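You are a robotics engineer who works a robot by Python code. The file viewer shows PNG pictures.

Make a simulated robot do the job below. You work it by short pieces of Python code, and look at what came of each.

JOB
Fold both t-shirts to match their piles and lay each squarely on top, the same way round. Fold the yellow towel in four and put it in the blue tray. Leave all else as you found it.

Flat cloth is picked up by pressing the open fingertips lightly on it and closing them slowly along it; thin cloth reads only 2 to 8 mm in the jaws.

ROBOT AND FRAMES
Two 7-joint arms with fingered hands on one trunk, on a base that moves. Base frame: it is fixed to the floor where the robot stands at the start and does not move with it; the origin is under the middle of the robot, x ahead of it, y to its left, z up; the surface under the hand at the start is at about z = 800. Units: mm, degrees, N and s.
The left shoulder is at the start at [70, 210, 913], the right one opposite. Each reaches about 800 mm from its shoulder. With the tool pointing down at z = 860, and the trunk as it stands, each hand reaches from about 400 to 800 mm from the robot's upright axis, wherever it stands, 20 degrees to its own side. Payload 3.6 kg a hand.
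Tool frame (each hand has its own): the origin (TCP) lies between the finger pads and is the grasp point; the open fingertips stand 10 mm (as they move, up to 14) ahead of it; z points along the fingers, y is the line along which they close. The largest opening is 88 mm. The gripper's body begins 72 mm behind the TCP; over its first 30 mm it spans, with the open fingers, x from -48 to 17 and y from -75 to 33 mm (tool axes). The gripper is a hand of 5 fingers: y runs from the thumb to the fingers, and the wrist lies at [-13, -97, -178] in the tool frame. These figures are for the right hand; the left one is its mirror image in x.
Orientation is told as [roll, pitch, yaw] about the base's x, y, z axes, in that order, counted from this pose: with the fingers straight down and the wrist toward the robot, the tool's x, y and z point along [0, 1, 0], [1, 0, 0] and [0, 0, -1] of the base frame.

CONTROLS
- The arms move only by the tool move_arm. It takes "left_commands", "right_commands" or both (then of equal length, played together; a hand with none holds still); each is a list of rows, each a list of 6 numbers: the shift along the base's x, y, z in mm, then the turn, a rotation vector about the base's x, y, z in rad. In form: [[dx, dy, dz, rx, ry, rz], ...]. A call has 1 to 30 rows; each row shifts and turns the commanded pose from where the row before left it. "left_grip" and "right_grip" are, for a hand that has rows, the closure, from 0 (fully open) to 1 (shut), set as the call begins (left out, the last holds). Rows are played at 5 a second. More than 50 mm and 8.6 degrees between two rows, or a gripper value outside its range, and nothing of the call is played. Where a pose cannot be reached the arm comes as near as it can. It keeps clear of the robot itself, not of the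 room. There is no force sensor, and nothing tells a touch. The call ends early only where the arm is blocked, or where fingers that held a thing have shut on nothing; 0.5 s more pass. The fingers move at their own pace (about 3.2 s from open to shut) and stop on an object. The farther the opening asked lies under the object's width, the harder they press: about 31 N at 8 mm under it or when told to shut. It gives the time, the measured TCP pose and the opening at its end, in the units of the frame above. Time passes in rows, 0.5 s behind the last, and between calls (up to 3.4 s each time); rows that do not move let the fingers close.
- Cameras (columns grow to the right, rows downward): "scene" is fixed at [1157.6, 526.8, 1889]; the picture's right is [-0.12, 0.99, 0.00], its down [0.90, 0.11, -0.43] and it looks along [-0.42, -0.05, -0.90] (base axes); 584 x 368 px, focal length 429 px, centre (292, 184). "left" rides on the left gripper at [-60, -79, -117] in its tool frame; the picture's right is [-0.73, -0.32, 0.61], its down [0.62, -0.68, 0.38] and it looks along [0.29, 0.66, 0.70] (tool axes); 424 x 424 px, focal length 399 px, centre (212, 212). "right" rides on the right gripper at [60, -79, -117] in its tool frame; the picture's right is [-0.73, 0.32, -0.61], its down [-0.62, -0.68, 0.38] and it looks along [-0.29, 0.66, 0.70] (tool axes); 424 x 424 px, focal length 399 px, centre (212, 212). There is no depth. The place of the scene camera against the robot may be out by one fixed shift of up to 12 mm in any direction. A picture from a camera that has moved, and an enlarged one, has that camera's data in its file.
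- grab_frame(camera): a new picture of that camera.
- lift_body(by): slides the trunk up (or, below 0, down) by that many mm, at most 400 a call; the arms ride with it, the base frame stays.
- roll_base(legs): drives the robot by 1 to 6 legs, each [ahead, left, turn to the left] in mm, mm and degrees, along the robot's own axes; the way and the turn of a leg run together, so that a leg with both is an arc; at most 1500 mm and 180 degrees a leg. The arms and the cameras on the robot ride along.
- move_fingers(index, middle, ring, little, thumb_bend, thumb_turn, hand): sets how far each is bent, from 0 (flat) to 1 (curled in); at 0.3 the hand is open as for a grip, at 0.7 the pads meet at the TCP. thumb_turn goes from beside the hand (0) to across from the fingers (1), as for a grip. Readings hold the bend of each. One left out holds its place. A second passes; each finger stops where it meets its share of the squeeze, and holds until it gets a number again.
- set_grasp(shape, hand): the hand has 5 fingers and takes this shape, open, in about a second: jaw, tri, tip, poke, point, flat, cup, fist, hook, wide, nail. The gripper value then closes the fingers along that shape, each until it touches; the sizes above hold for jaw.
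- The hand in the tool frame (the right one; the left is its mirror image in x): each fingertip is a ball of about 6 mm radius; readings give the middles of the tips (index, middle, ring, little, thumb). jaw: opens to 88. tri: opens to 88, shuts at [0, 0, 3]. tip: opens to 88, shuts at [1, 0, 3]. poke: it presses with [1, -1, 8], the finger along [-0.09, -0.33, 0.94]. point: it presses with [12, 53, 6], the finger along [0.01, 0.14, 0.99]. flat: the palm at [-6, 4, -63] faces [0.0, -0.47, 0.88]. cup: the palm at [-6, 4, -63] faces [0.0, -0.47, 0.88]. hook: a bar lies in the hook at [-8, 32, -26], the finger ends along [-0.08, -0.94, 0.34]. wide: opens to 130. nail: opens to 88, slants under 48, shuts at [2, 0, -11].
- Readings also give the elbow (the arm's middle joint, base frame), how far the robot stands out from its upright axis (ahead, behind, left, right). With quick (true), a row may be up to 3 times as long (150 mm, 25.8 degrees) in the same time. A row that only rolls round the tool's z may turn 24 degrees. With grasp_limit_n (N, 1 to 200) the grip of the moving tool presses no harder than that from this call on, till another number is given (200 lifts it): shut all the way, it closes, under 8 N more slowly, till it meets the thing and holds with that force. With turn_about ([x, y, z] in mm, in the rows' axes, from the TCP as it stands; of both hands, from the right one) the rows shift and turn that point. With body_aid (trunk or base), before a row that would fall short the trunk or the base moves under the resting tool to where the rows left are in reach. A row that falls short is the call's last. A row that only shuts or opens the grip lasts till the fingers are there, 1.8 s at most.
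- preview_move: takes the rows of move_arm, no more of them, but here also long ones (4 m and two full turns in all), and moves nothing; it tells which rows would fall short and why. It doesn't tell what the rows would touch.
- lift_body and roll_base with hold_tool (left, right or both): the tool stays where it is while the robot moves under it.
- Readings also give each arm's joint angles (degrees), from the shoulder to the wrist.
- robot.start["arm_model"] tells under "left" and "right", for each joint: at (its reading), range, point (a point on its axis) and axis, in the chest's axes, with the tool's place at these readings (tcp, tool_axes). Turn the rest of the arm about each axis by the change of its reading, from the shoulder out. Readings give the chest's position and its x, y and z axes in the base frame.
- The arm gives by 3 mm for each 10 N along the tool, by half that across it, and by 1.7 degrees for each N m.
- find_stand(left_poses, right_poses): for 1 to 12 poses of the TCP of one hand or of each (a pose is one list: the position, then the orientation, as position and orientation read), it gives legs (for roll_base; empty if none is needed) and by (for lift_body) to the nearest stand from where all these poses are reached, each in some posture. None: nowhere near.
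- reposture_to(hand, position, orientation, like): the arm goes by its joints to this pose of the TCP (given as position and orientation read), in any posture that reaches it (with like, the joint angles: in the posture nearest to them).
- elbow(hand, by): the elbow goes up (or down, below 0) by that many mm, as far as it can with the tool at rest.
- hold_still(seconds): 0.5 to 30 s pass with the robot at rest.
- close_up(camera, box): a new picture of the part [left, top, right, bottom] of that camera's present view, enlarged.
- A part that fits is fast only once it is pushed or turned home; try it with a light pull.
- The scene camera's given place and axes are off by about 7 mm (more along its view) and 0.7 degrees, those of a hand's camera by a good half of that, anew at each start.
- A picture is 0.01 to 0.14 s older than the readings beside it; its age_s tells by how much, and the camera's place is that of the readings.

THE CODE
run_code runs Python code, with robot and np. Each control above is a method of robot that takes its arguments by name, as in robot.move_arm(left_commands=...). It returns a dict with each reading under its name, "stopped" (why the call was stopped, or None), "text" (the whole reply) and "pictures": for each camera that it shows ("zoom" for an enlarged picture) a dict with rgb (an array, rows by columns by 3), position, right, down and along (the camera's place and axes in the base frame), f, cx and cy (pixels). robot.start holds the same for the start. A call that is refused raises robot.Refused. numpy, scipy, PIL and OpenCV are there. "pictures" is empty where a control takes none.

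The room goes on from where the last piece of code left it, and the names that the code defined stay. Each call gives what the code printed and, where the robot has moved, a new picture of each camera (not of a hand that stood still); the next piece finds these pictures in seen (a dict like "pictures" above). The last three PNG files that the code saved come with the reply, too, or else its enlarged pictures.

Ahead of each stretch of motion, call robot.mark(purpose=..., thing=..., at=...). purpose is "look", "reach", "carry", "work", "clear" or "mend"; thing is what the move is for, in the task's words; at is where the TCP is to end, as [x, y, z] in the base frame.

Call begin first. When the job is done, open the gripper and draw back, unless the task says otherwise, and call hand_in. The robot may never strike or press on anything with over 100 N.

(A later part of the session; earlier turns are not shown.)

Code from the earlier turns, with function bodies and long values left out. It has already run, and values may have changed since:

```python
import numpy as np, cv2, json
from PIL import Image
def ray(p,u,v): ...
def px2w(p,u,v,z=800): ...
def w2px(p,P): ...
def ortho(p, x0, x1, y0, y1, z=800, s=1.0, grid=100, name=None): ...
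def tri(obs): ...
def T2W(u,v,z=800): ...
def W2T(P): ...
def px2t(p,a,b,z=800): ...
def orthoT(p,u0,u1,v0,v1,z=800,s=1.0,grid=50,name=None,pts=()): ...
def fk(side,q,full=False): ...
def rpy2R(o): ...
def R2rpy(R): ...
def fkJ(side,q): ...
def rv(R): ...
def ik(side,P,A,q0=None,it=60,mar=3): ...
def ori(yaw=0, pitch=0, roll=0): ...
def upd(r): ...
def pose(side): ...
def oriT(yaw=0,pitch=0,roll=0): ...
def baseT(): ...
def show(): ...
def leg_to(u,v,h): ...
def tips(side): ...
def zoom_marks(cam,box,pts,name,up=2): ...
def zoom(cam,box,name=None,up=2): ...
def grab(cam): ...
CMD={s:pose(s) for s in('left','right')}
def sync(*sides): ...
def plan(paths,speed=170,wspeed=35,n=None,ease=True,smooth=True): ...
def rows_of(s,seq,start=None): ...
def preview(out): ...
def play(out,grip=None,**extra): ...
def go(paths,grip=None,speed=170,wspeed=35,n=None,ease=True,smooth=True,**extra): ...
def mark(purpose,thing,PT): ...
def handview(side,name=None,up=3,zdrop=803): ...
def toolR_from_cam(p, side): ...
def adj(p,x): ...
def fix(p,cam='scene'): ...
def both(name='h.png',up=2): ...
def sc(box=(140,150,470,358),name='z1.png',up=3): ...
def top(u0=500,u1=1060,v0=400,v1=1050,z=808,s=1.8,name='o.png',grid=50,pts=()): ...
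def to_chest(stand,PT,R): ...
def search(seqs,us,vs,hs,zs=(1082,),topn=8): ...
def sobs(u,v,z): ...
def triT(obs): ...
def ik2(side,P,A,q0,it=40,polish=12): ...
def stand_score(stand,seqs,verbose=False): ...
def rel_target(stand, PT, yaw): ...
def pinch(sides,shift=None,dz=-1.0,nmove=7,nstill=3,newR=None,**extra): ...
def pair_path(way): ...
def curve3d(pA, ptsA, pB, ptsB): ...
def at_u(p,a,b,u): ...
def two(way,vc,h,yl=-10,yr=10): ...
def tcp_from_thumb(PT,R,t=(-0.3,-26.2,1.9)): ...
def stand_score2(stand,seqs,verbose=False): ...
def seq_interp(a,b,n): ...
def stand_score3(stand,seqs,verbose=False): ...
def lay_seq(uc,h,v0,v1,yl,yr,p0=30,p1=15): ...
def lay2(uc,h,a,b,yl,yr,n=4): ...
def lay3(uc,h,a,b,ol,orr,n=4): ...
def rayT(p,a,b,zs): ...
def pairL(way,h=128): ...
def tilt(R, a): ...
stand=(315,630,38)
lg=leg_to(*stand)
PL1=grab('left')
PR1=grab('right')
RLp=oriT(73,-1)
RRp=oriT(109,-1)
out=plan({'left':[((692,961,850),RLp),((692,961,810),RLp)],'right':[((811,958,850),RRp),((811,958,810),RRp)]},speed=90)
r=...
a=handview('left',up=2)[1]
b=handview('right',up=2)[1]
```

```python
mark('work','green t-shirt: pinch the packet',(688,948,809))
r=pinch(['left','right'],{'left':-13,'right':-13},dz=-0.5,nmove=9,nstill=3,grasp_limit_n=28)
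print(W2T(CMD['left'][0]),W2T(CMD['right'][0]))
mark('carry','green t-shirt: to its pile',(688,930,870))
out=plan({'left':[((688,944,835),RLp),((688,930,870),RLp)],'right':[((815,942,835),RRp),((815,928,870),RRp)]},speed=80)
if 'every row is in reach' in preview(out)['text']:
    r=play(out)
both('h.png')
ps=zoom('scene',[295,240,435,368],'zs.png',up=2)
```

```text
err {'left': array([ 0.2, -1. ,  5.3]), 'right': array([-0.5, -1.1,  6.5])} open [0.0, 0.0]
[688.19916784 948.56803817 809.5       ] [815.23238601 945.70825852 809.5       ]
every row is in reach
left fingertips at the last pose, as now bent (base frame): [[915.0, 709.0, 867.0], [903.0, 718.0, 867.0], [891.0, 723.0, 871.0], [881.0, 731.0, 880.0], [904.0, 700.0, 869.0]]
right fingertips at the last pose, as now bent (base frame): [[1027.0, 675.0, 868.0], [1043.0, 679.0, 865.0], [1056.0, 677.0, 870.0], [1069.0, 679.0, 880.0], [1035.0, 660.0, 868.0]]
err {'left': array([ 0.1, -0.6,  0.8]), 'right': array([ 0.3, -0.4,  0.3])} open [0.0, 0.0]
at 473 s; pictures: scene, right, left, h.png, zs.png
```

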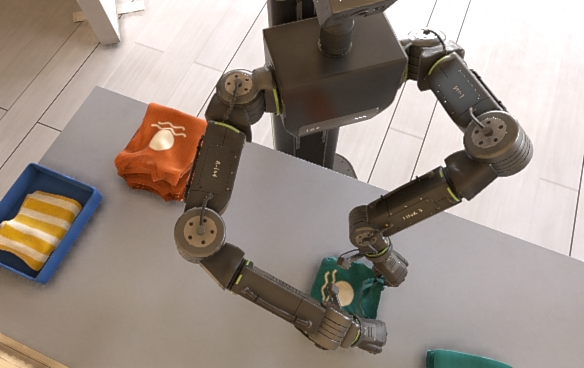

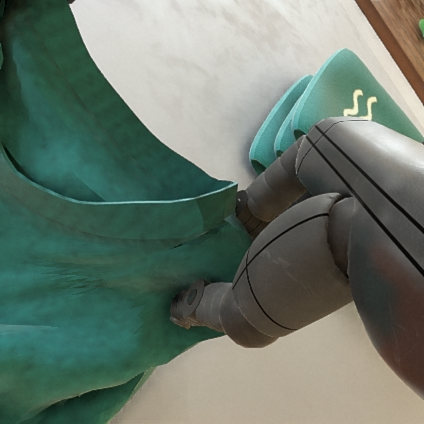

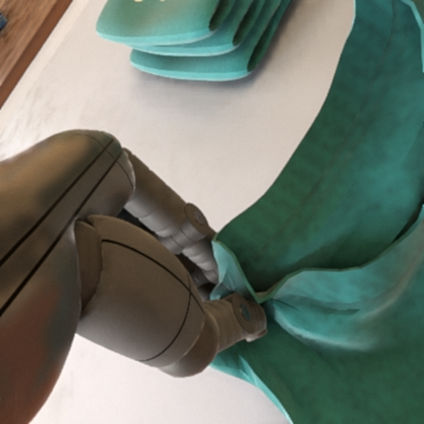

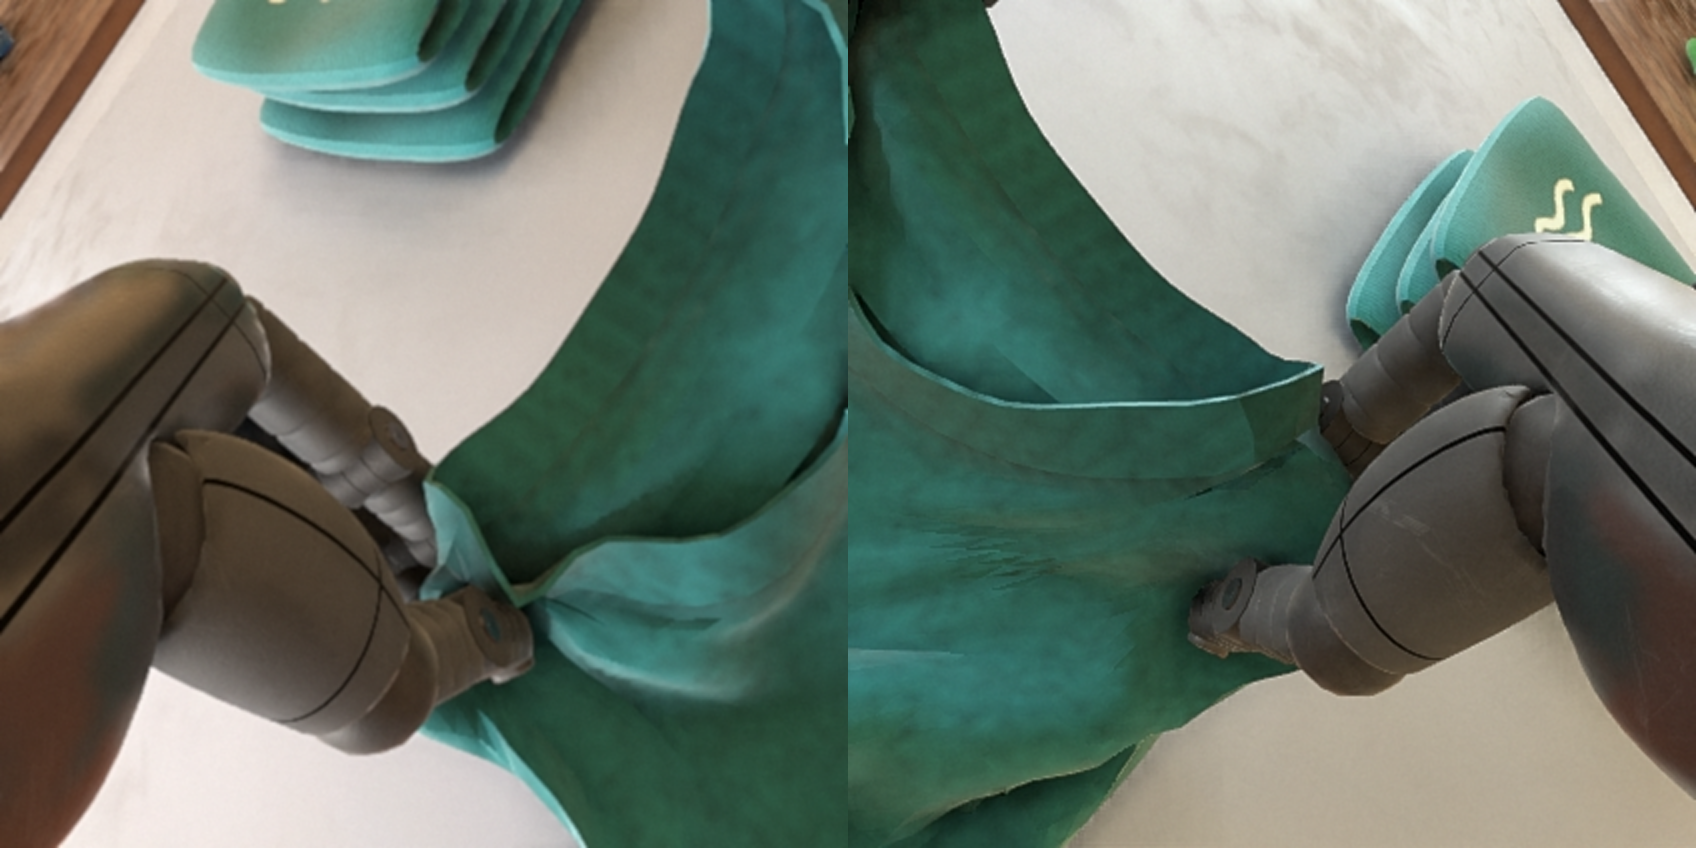

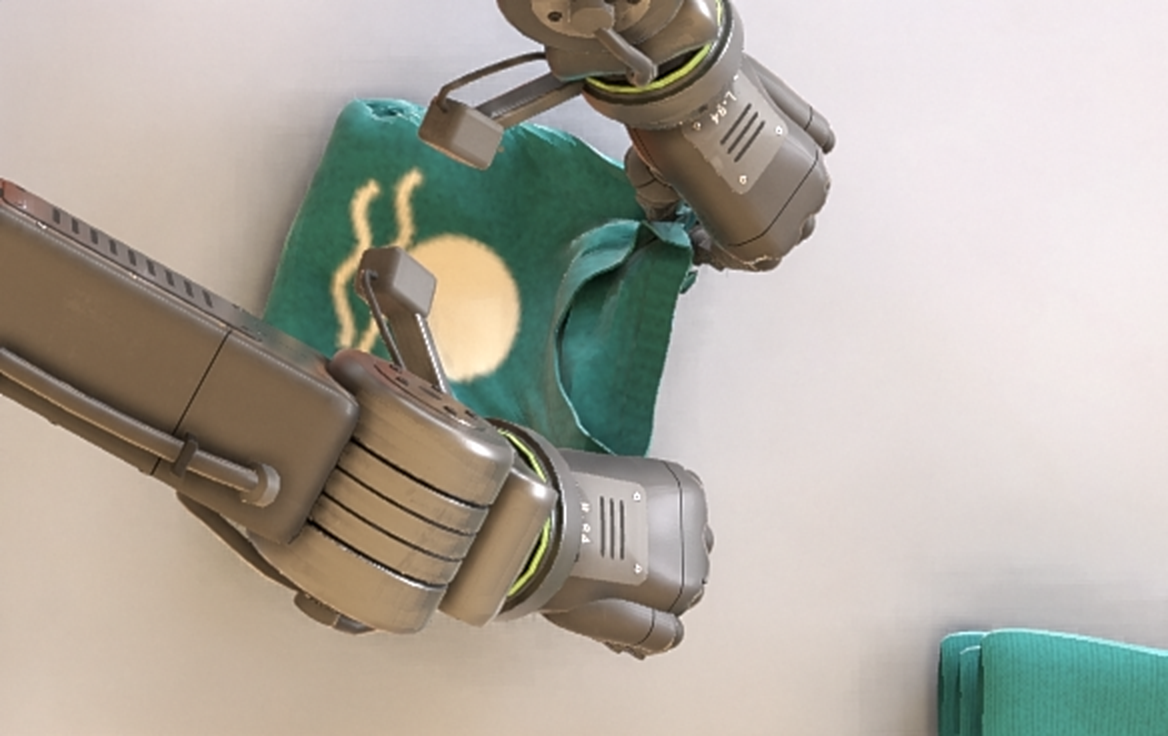

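```python
PO=np.array([774.,1165.]); PA=11.0
ax=np.array([np.cos(np.radians(PA)),np.sin(np.radians(PA))]); lat=np.array([-ax[1],ax[0]])
def pw(s,l,z,pitch,a=PA,h=63.5):
    m=PO+s*ax+l*lat
    return (m[0],m[1],z,a+90,h,a-16,a+20,pitch)
lay=[pw(10,0,1065,0),pw(25,0,1000,3),pw(95,0,945,6),pw(160,0,875,6),pw(190,0,880,6),pw(190,0,980,6)]
sq=pair_path(lay)
for st in [(320,1090,10,1137),(320,1060,12,1137),(320,1020,15,1137),(320,980,20,1137),(320,940,24,1137)]:
    print(st,stand_score(st,sq))
stand2=(320,1060,12)
m,a=rel_target(stand2,lay[0][:3],PA); print(m,a)
way=[(751.5,885,950,179,63.5,73,109,-1),(748,850,1015,176,63.5,70,106,-1),(m[0]*0.5+748*0.5,m[1]*0.5+850*0.5,1055,(176+a+90)/2,63.5,(86+a)/2-16,(86+a)/2+20,0),(m[0],m[1],1065,a+90,63.5,a-16,a+20,0)]
out=plan(pair_path(way),speed=130,wspeed=28)
print(len(out['left']))
t=preview(out)['text']
```

```text
(320, 1090, 10, 1137) 20.436376486443535
(320, 1060, 12, 1137) 21.366933115423905
(320, 1020, 15, 1137) 22.05843303990858
(320, 980, 20, 1137) 21.526690848322858
(320, 940, 24, 1137) 20.634798693335156
(np.float64(686.2111367863126), np.float64(930.9241116559773), 1065) 37.4
18
every row is in reach
left fingertips at the last pose, as now bent (base frame): [[887.0, 767.0, 1062.0], [885.0, 782.0, 1061.0], [883.0, 794.0, 1065.0], [882.0, 807.0, 1075.0], [873.0, 770.0, 1063.0]]
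right fingertips at the last pose, as now bent (base frame): [[929.0, 659.0, 1062.0], [941.0, 649.0, 1060.0], [948.0, 637.0, 1065.0], [957.0, 628.0, 1075.0], [923.0, 644.0, 1062.0]]
at 473 s; pictures: scene
```

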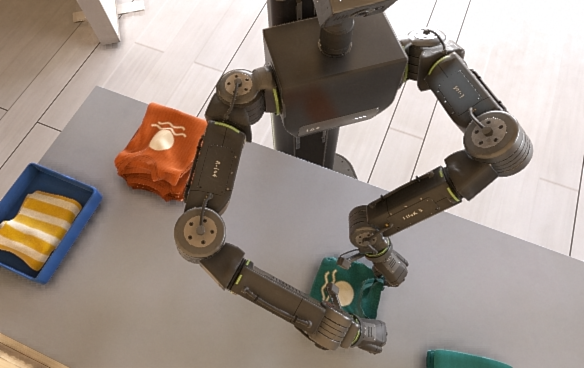

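```python
mark('carry','green t-shirt: to its pile',(784,1167,1065))
r=play(out)
show()
both('h.png')
ps=zoom('scene',[300,190,460,330],'zs.png',up=2)
```

```text
err {'left': array([-0.4, -0.2,  0.2]), 'right': array([-0.4,  0.2,  0.6])} open [0.0, 0.0]
left T [ 647.2  981.2 1065.2] rpyT [-0.   0.1 21.4] open 0.0 q [134, 37, -118, 120, 85, -56, 69]
right T [ 724.4  880.7 1065.6] rpyT [ 0.  -0.1 57.6] open 0.0 q [124, 37, -107, 119, 81, -64, 68]
base [318.3 628.9  38.4] chest z 1136.2 t 477.3
at 477 s; pictures: scene, right, left, h.png, zs.png
```

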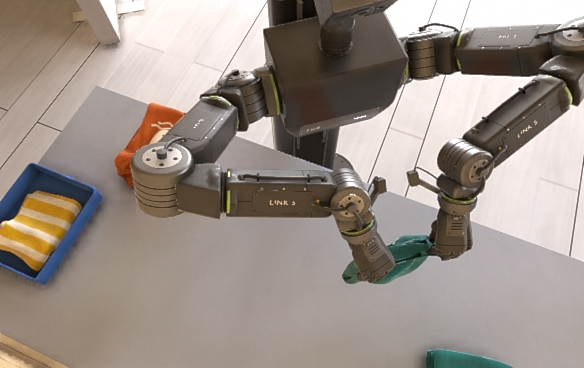

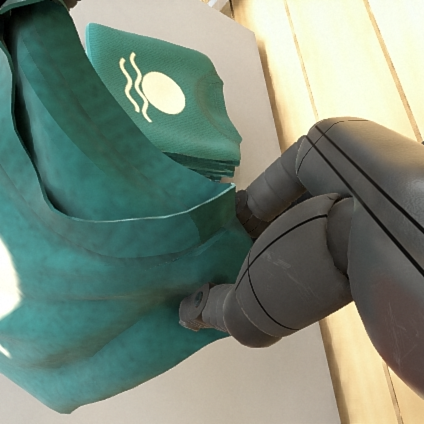

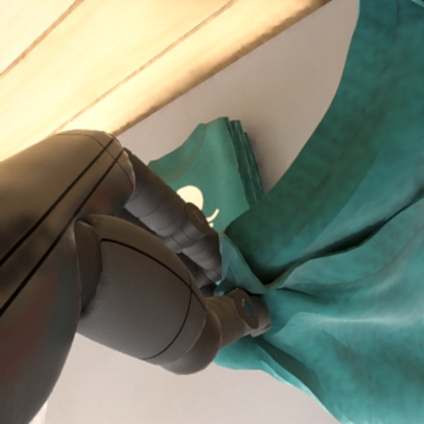

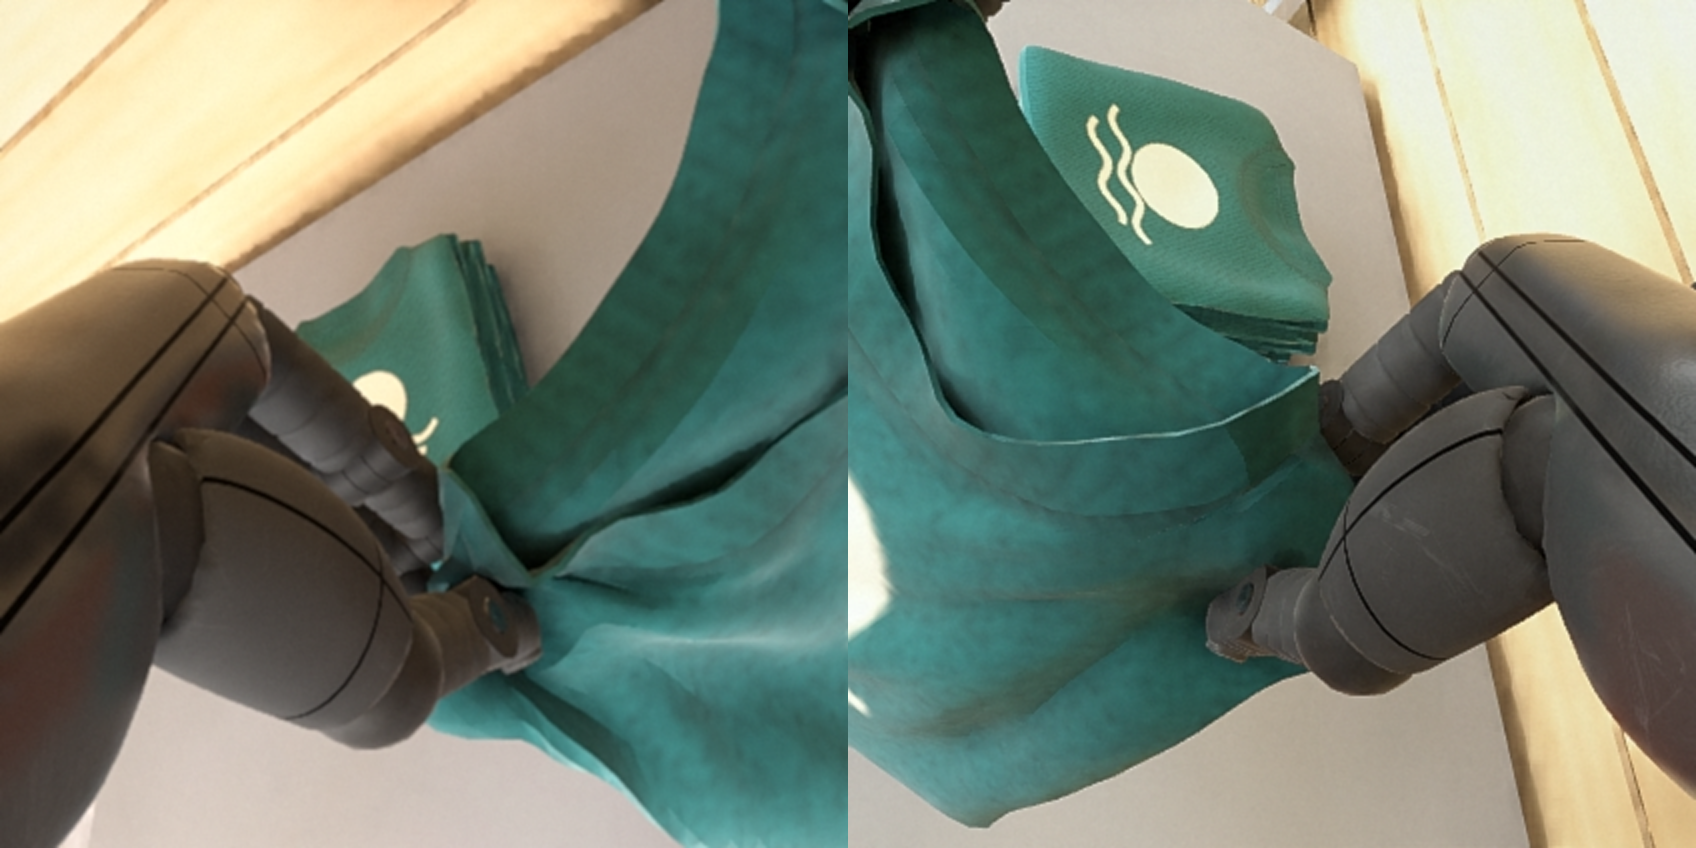

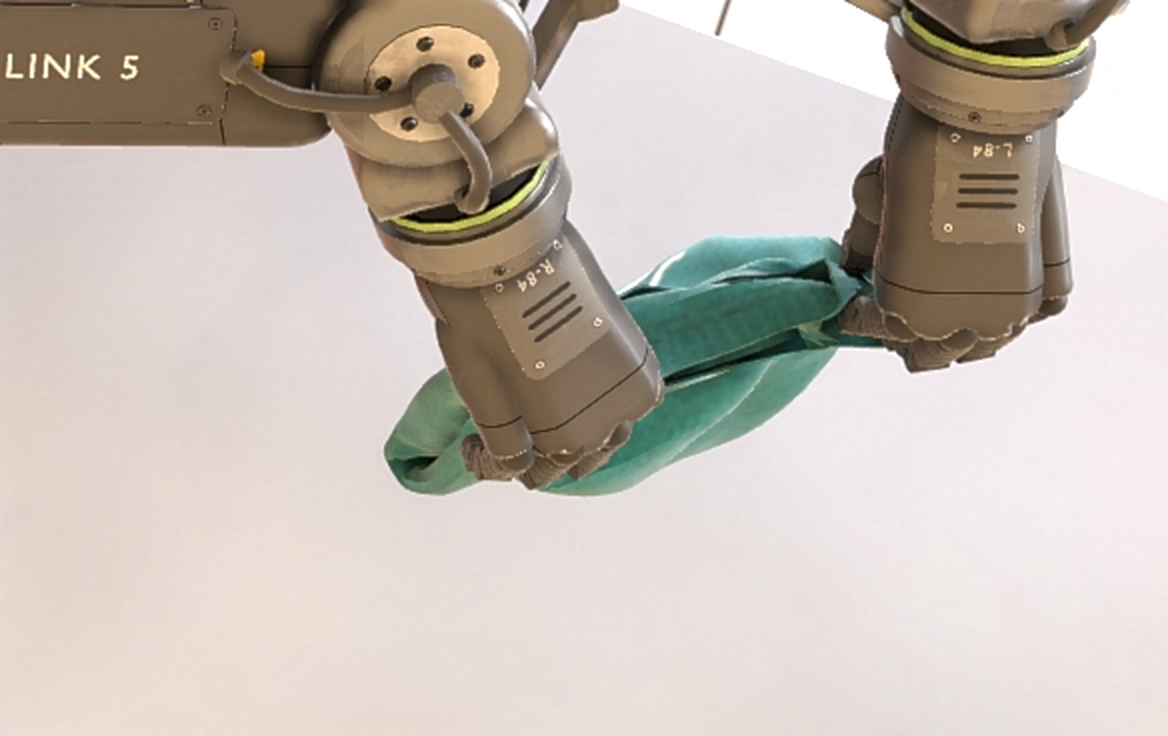

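```python
PL2=grab('left'); PR2=grab('right')
q,e=triT([(PR2,(985-848)/2,826/2),(ps,388/2,455/2)]); print('bottom right corner',q,e)
mid=(W2T(pose('left')[0])+W2T(pose('right')[0]))/2
n=np.array([np.cos(np.radians(37.4)),np.sin(np.radians(37.4))]); l=np.array([-n[1],n[0]])
print('rel', (q[:2]-mid[:2])@n,(q[:2]-mid[:2])@l,q[2]-mid[2])
for nm,a,b in [('right tip',388,455),('right back',425,493),('left a',705,238),('left b',830,238),('back',600,495)]:
    print(nm,[np.round([(px2t(ps,a/2,b/2,z)[:2]-mid[:2])@n,(px2t(ps,a/2,b/2,z)[:2]-mid[:2])@l]).tolist() for z in (890,930,980,1030)])
print('pile collar -v',triT([(PL2,398/2,249/2),(PR2,(1332-848)/2,280/2)]))
print('pile collar +v',triT([(PL2,300/2,323/2),(PR2,(1293-848)/2,165/2)]))
print('pile sh -v',triT([(PL2,446/2,236/2),(PR2,(1327-848)/2,322/2)]))
print('pile wave',triT([(PL2,436/2,420/2),(PR2,(1151-848)/2,243/2)]))
orthoT([PR2],720,1040,1020,1340,z=857,s=2.6,grid=50,name='or.png')
```

```text
bottom right corner [728.8 836.  909.4] [0.5 0.5]
rel -23.509350106884412 -101.52607083568628 -156.0000000000001
right tip [[-28.0, -99.0], [-20.0, -106.0], [-10.0, -114.0], [-1.0, -123.0]]
right back [[-7.0, -88.0], [-1.0, -95.0], [8.0, -104.0], [17.0, -114.0]]
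left a [[-86.0, 74.0], [-76.0, 60.0], [-63.0, 43.0], [-51.0, 25.0]]
left b [[-71.0, 129.0], [-61.0, 113.0], [-50.0, 93.0], [-38.0, 73.0]]
back [[13.0, -14.0], [19.0, -24.0], [27.0, -37.0], [34.0, -50.0]]
pile collar -v (array([1003.1, 1168.5,  841.5]), array([0.2, 0.2]))
pile collar +v (array([ 972.8, 1256.7,  851.5]), array([0.7, 0.7]))
pile sh -v (array([ 978. , 1118.8,  852.6]), array([0.3, 0.3]))
pile wave (array([ 839.5, 1134.8,  853.5]), array([0.9, 0.9]))
at 477 s; pictures: or.png
```

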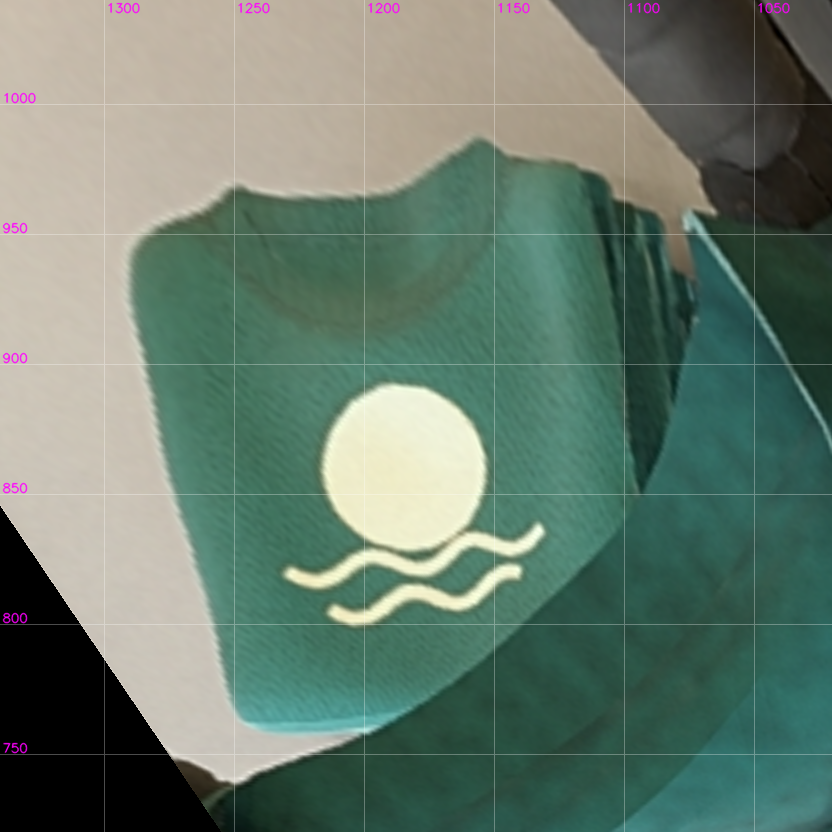

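```python
def rel2W(a,b,z): 
    p=mid[:2]+a*n+b*l; return T2W(p[0],p[1],z)
imL=cv2.copyMakeBorder(cv2.resize(PL2['rgb'],None,fx=2,fy=2,interpolation=cv2.INTER_CUBIC),0,250,0,150,cv2.BORDER_CONSTANT)
imS=cv2.resize(ps['rgb'],None,fx=2,fy=2,interpolation=cv2.INTER_CUBIC)
imR=cv2.copyMakeBorder(cv2.resize(PR2['rgb'],None,fx=2,fy=2,interpolation=cv2.INTER_CUBIC),0,100,350,0,cv2.BORDER_CONSTANT)
for a,b,z in [(-83,70,900),(-55,75,900),(-25,78,900),(0,78,900),(-23,-101,909),(-50,-10,900),(-25,-10,900)]:
    for im,pic,ox in((imL,PL2,0),(imS,ps,0),(imR,PR2,350)):
        q=w2px(pic,rel2W(a,b,z)[None])[0]*2
        cv2.circle(im,(int(q[0])+ox,int(q[1])),5,(255,0,0),2); cv2.putText(im,f'{a},{b}',(int(q[0])+6+ox,int(q[1])),0,0.5,(255,0,0),1)
Image.fromarray(imL).save('a.png'); Image.fromarray(imS).save('b.png'); Image.fromarray(imR).save('c.png')
```

```text
at 477 s; pictures: a.png, b.png, c.png
```

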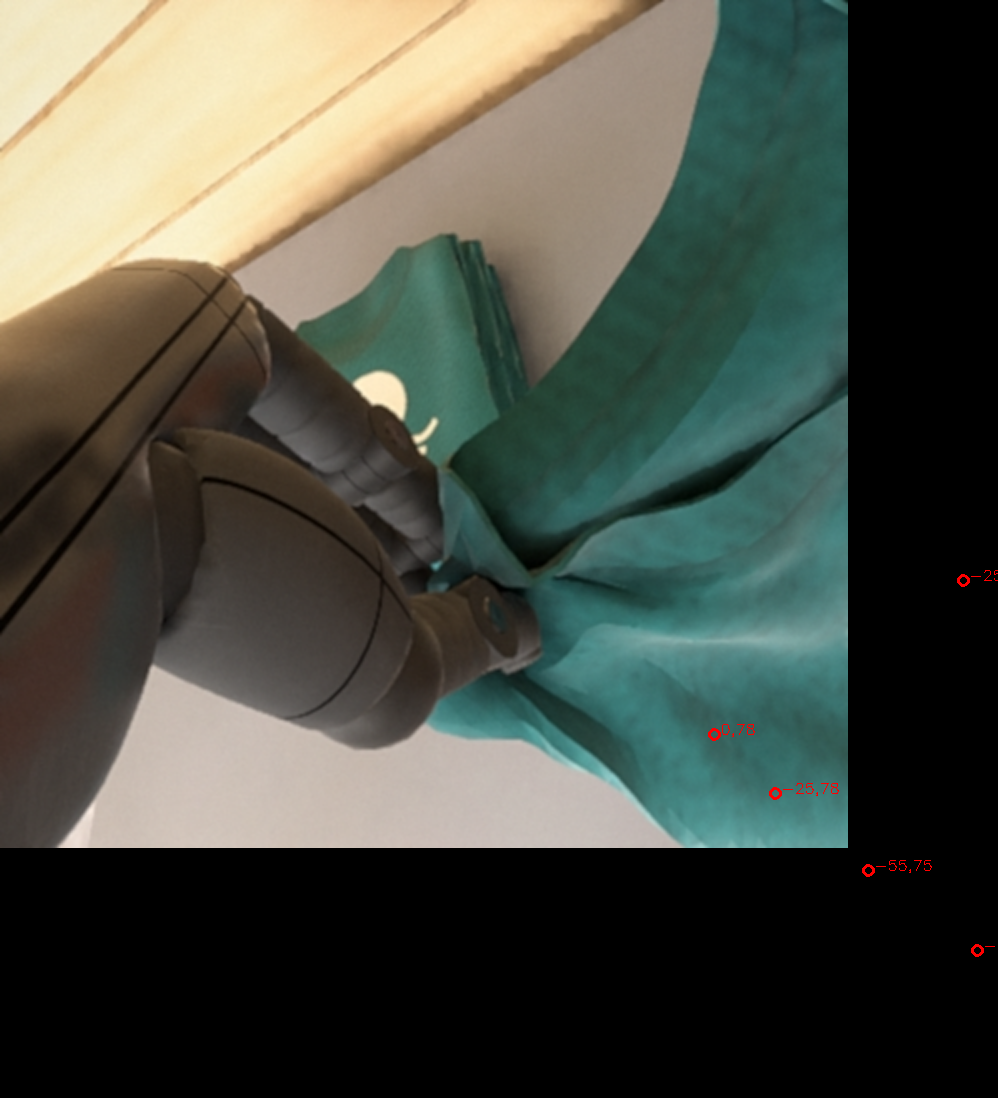

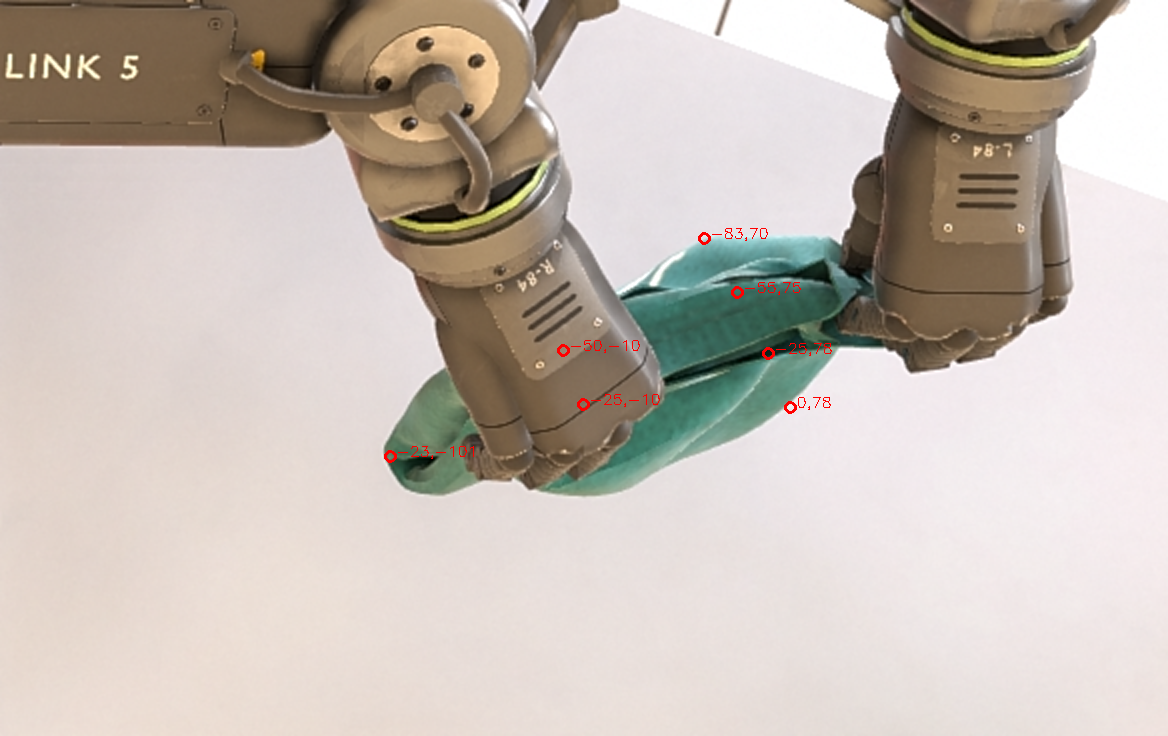

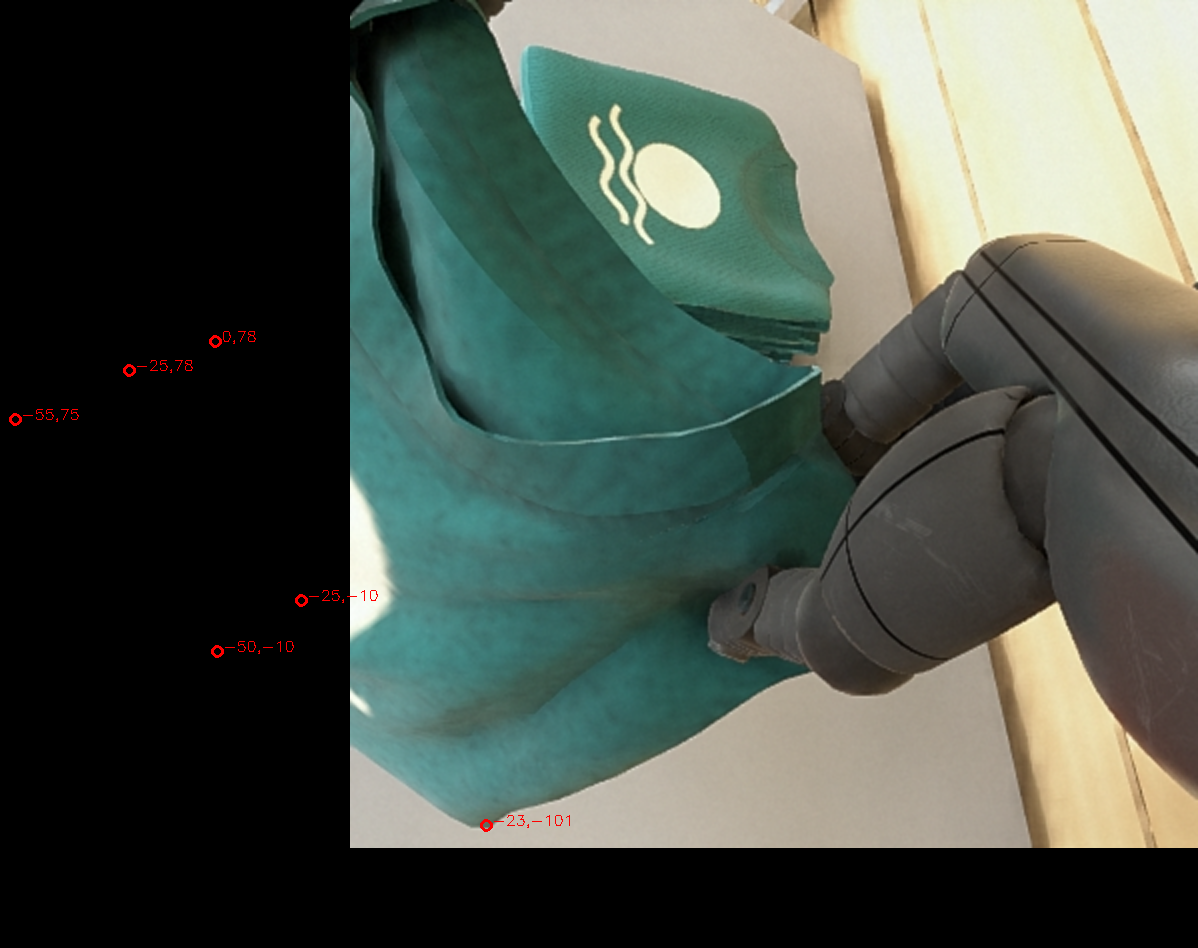

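```python
mark('carry','green t-shirt: to its pile',(784,1167,1065))
lg=leg_to(*stand2); print(lg)
r=upd(robot.roll_base(legs=[lg])); sync()
print(r.get('stopped')); show()
both('h.png')
ps=zoom('scene',[400,250,584,368],'zs.png',up=2)
```

```text
[186.72312352796058, 392.77990945995856, -26.4]
None
left T [ 772.  1222.1 1065.9] rpyT [ 0.1  0.  -4.5] open 0.0 q [134, 37, -118, 120, 85, -56, 69]
right T [ 797.9 1099.1 1066. ] rpyT [ 0.1 -0.2 31.7] open 0.0 q [124, 37, -107, 119, 81, -64, 68]
base [ 320.9 1048.5   12.7] chest z 1136.2 t 480.1
at 482 s; pictures: scene, right, left, h.png, zs.png
```

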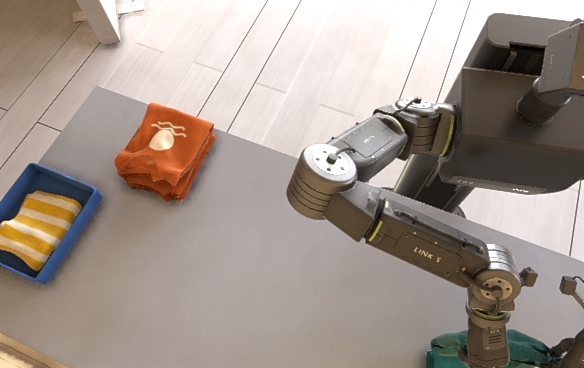

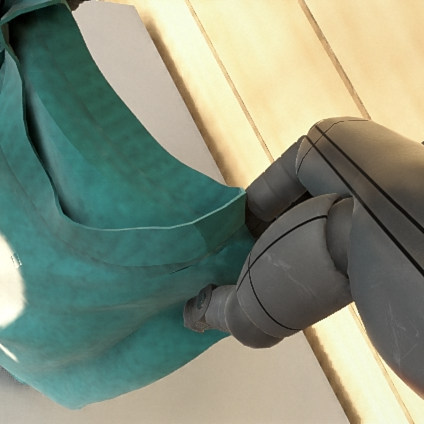

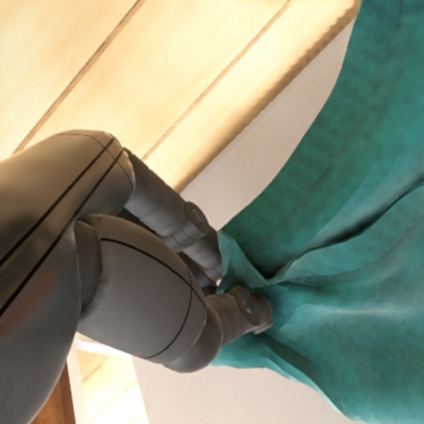

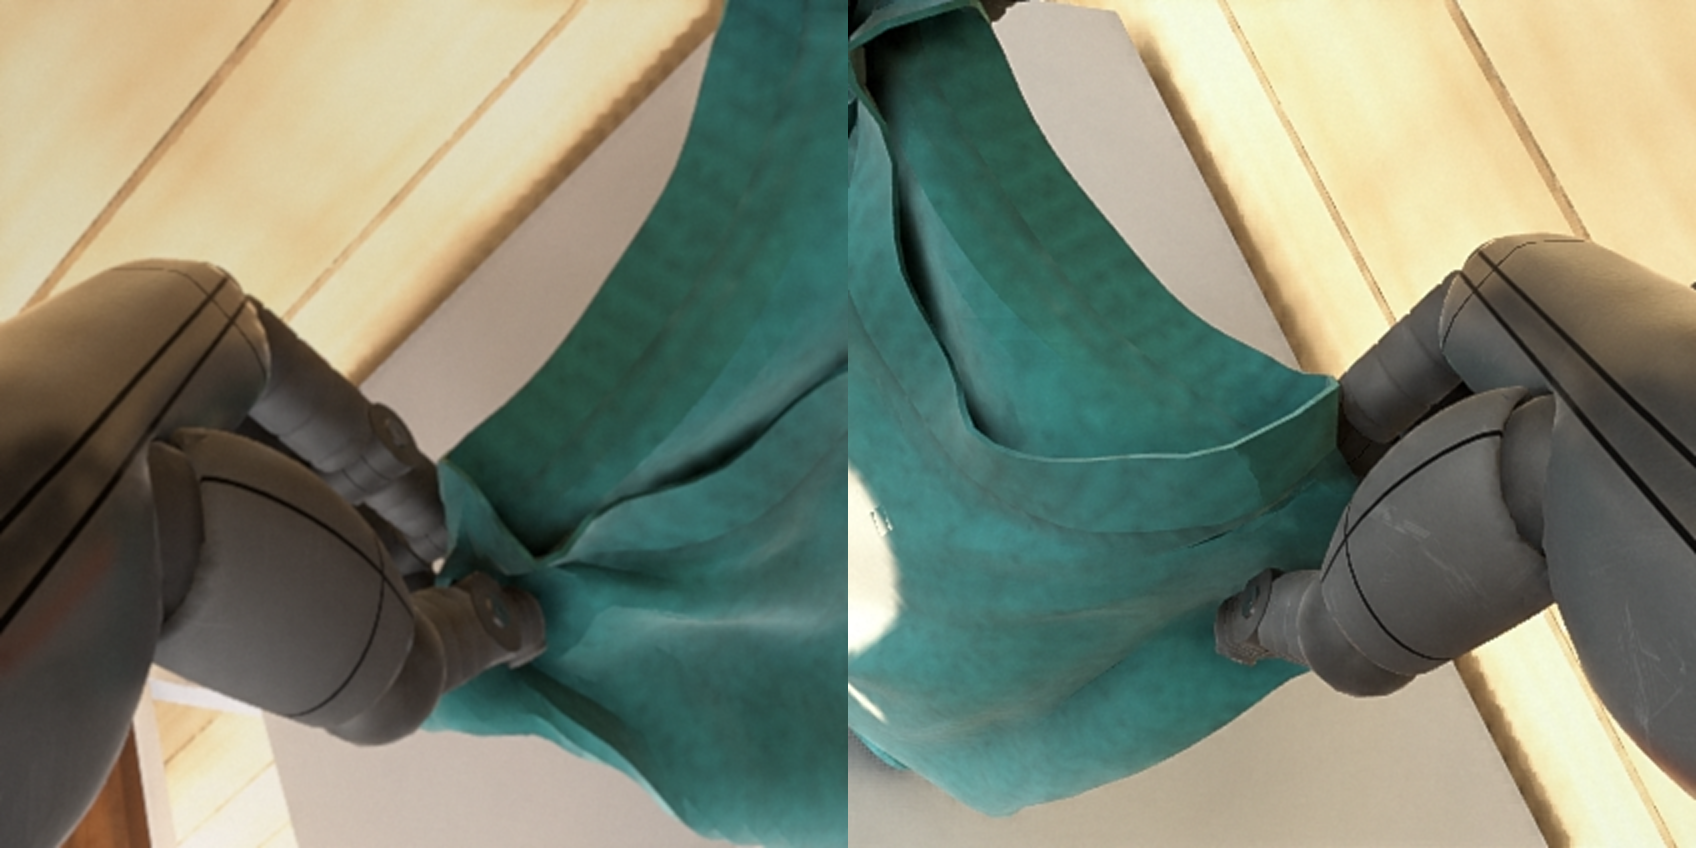

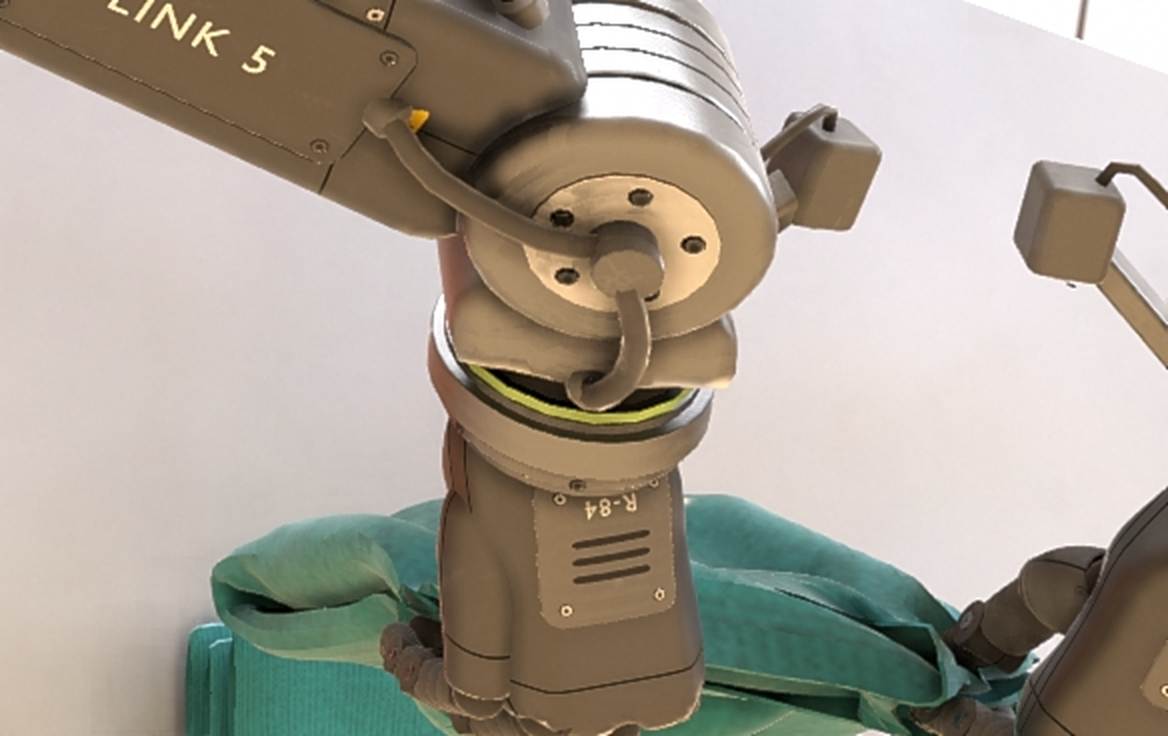

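```python
PR3=grab('right'); PL3=grab('left')
def pc(p): return np.round([(np.array(p[:2])-PO)@ax,(np.array(p[:2])-PO)@lat,p[2]])
q,e=triT([(PR3,(1005-848)/2,815/2),(ps,213/2,578/2)]); print('right corner',pc(q),e)
for nm,a,b in [('left corner?',722,496),('front',440,503),('front2',330,517),('left mid',915,578),('pile top R',236,642),('pile low R',190,628)]:
    print(nm,[pc(px2t(ps,a/2,b/2,z)).tolist() for z in (815,855,900,930,970)])
for nm,a,b in [('sil',900-848,765),('sil2',2,727)]:
    print(nm,[pc(px2t(PR3,a/2,b/2,z)).tolist() for z in (855,900,930,970)])
for nm,a,b in [('Lsil',700,835),('Lsil2',760,845),('Lsil3',640,785)]:
    print(nm,[pc(px2t(PL3,a/2,b/2,z)).tolist() for z in (900,930,970,1000)])
print(triT([(PL3,705/2,838/2),(ps,915/2,578/2)]))
print('hands',pc(W2T(pose('left')[0])),pc(W2T(pose('right')[0])))
```

```text
right corner [  -4. -108.  908.] [0.1 0.1]
left corner? [[-86.0, 106.0, 815.0], [-77.0, 88.0, 855.0], [-68.0, 67.0, 900.0], [-62.0, 54.0, 930.0], [-54.0, 36.0, 970.0]]
front [[-62.0, 1.0, 815.0], [-54.0, -13.0, 855.0], [-46.0, -29.0, 900.0], [-41.0, -40.0, 930.0], [-33.0, -54.0, 970.0]]
front2 [[-48.0, -40.0, 815.0], [-41.0, -53.0, 855.0], [-34.0, -67.0, 900.0], [-29.0, -77.0, 930.0], [-22.0, -89.0, 970.0]]
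left mid [[-70.0, 177.0, 815.0], [-62.0, 156.0, 855.0], [-54.0, 133.0, 900.0], [-48.0, 117.0, 930.0], [-40.0, 96.0, 970.0]]
pile top R [[3.0, -72.0, 815.0], [8.0, -84.0, 855.0], [14.0, -97.0, 900.0], [18.0, -105.0, 930.0], [22.0, -117.0, 970.0]]
pile low R [[2.0, -89.0, 815.0], [7.0, -100.0, 855.0], [13.0, -113.0, 900.0], [16.0, -121.0, 930.0], [21.0, -132.0, 970.0]]
sil [[-7.0, -80.0, 855.0], [-18.0, -75.0, 900.0], [-25.0, -72.0, 930.0], [-35.0, -67.0, 970.0]]
sil2 [[-12.0, -59.0, 855.0], [-23.0, -56.0, 900.0], [-29.0, -55.0, 930.0], [-38.0, -53.0, 970.0]]
Lsil [[-7.0, 100.0, 900.0], [-15.0, 92.0, 930.0], [-25.0, 81.0, 970.0], [-33.0, 73.0, 1000.0]]
Lsil2 [[-21.0, 88.0, 900.0], [-27.0, 81.0, 930.0], [-36.0, 72.0, 970.0], [-42.0, 65.0, 1000.0]]
Lsil3 [[17.0, 104.0, 900.0], [7.0, 96.0, 930.0], [-7.0, 85.0, 970.0], [-17.0, 76.0, 1000.0]]
(array([ 726.4, 1230.7, 1007.8]), array([2.8, 2.8]))
hands [   9.   56. 1066.] [  11.  -69. 1066.]
at 482 s; pictures: none, as the robot has not moved
```

```python
mark('carry','green t-shirt: onto its pile',pw(52,2,1022,0)[:3])
way=[pw(38,0,1058,0,a=PA-12),pw(51,2,1040,0,a=PA-18),pw(52,2,1022,0,a=PA-18)]
out=plan(pair_path(way),speed=70,wspeed=16)
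if 'every row is in reach' in preview(out)['text']:
    r=play(out)
both('h.png')
ps=zoom('scene',[400,290,584,368],'zs.png',up=2)
PR3=grab('right'); PL3=grab('left')
```

```text
every row is in reach
left fingertips at the last pose, as now bent (base frame): [[1134.0, 968.0, 1017.0], [1139.0, 983.0, 1018.0], [1148.0, 992.0, 1021.0], [1157.0, 1002.0, 1031.0], [1123.0, 978.0, 1019.0]]
right fingertips at the last pose, as now bent (base frame): [[1083.0, 861.0, 1019.0], [1088.0, 846.0, 1015.0], [1084.0, 833.0, 1020.0], [1084.0, 820.0, 1031.0], [1071.0, 851.0, 1019.0]]
err {'left': array([ 0.1,  2. , -0.5]), 'right': array([ 0.6,  1.8, -0.1])} open [0.0, 0.0]
at 484 s; pictures: scene, right, left, h.png, zs.png
```

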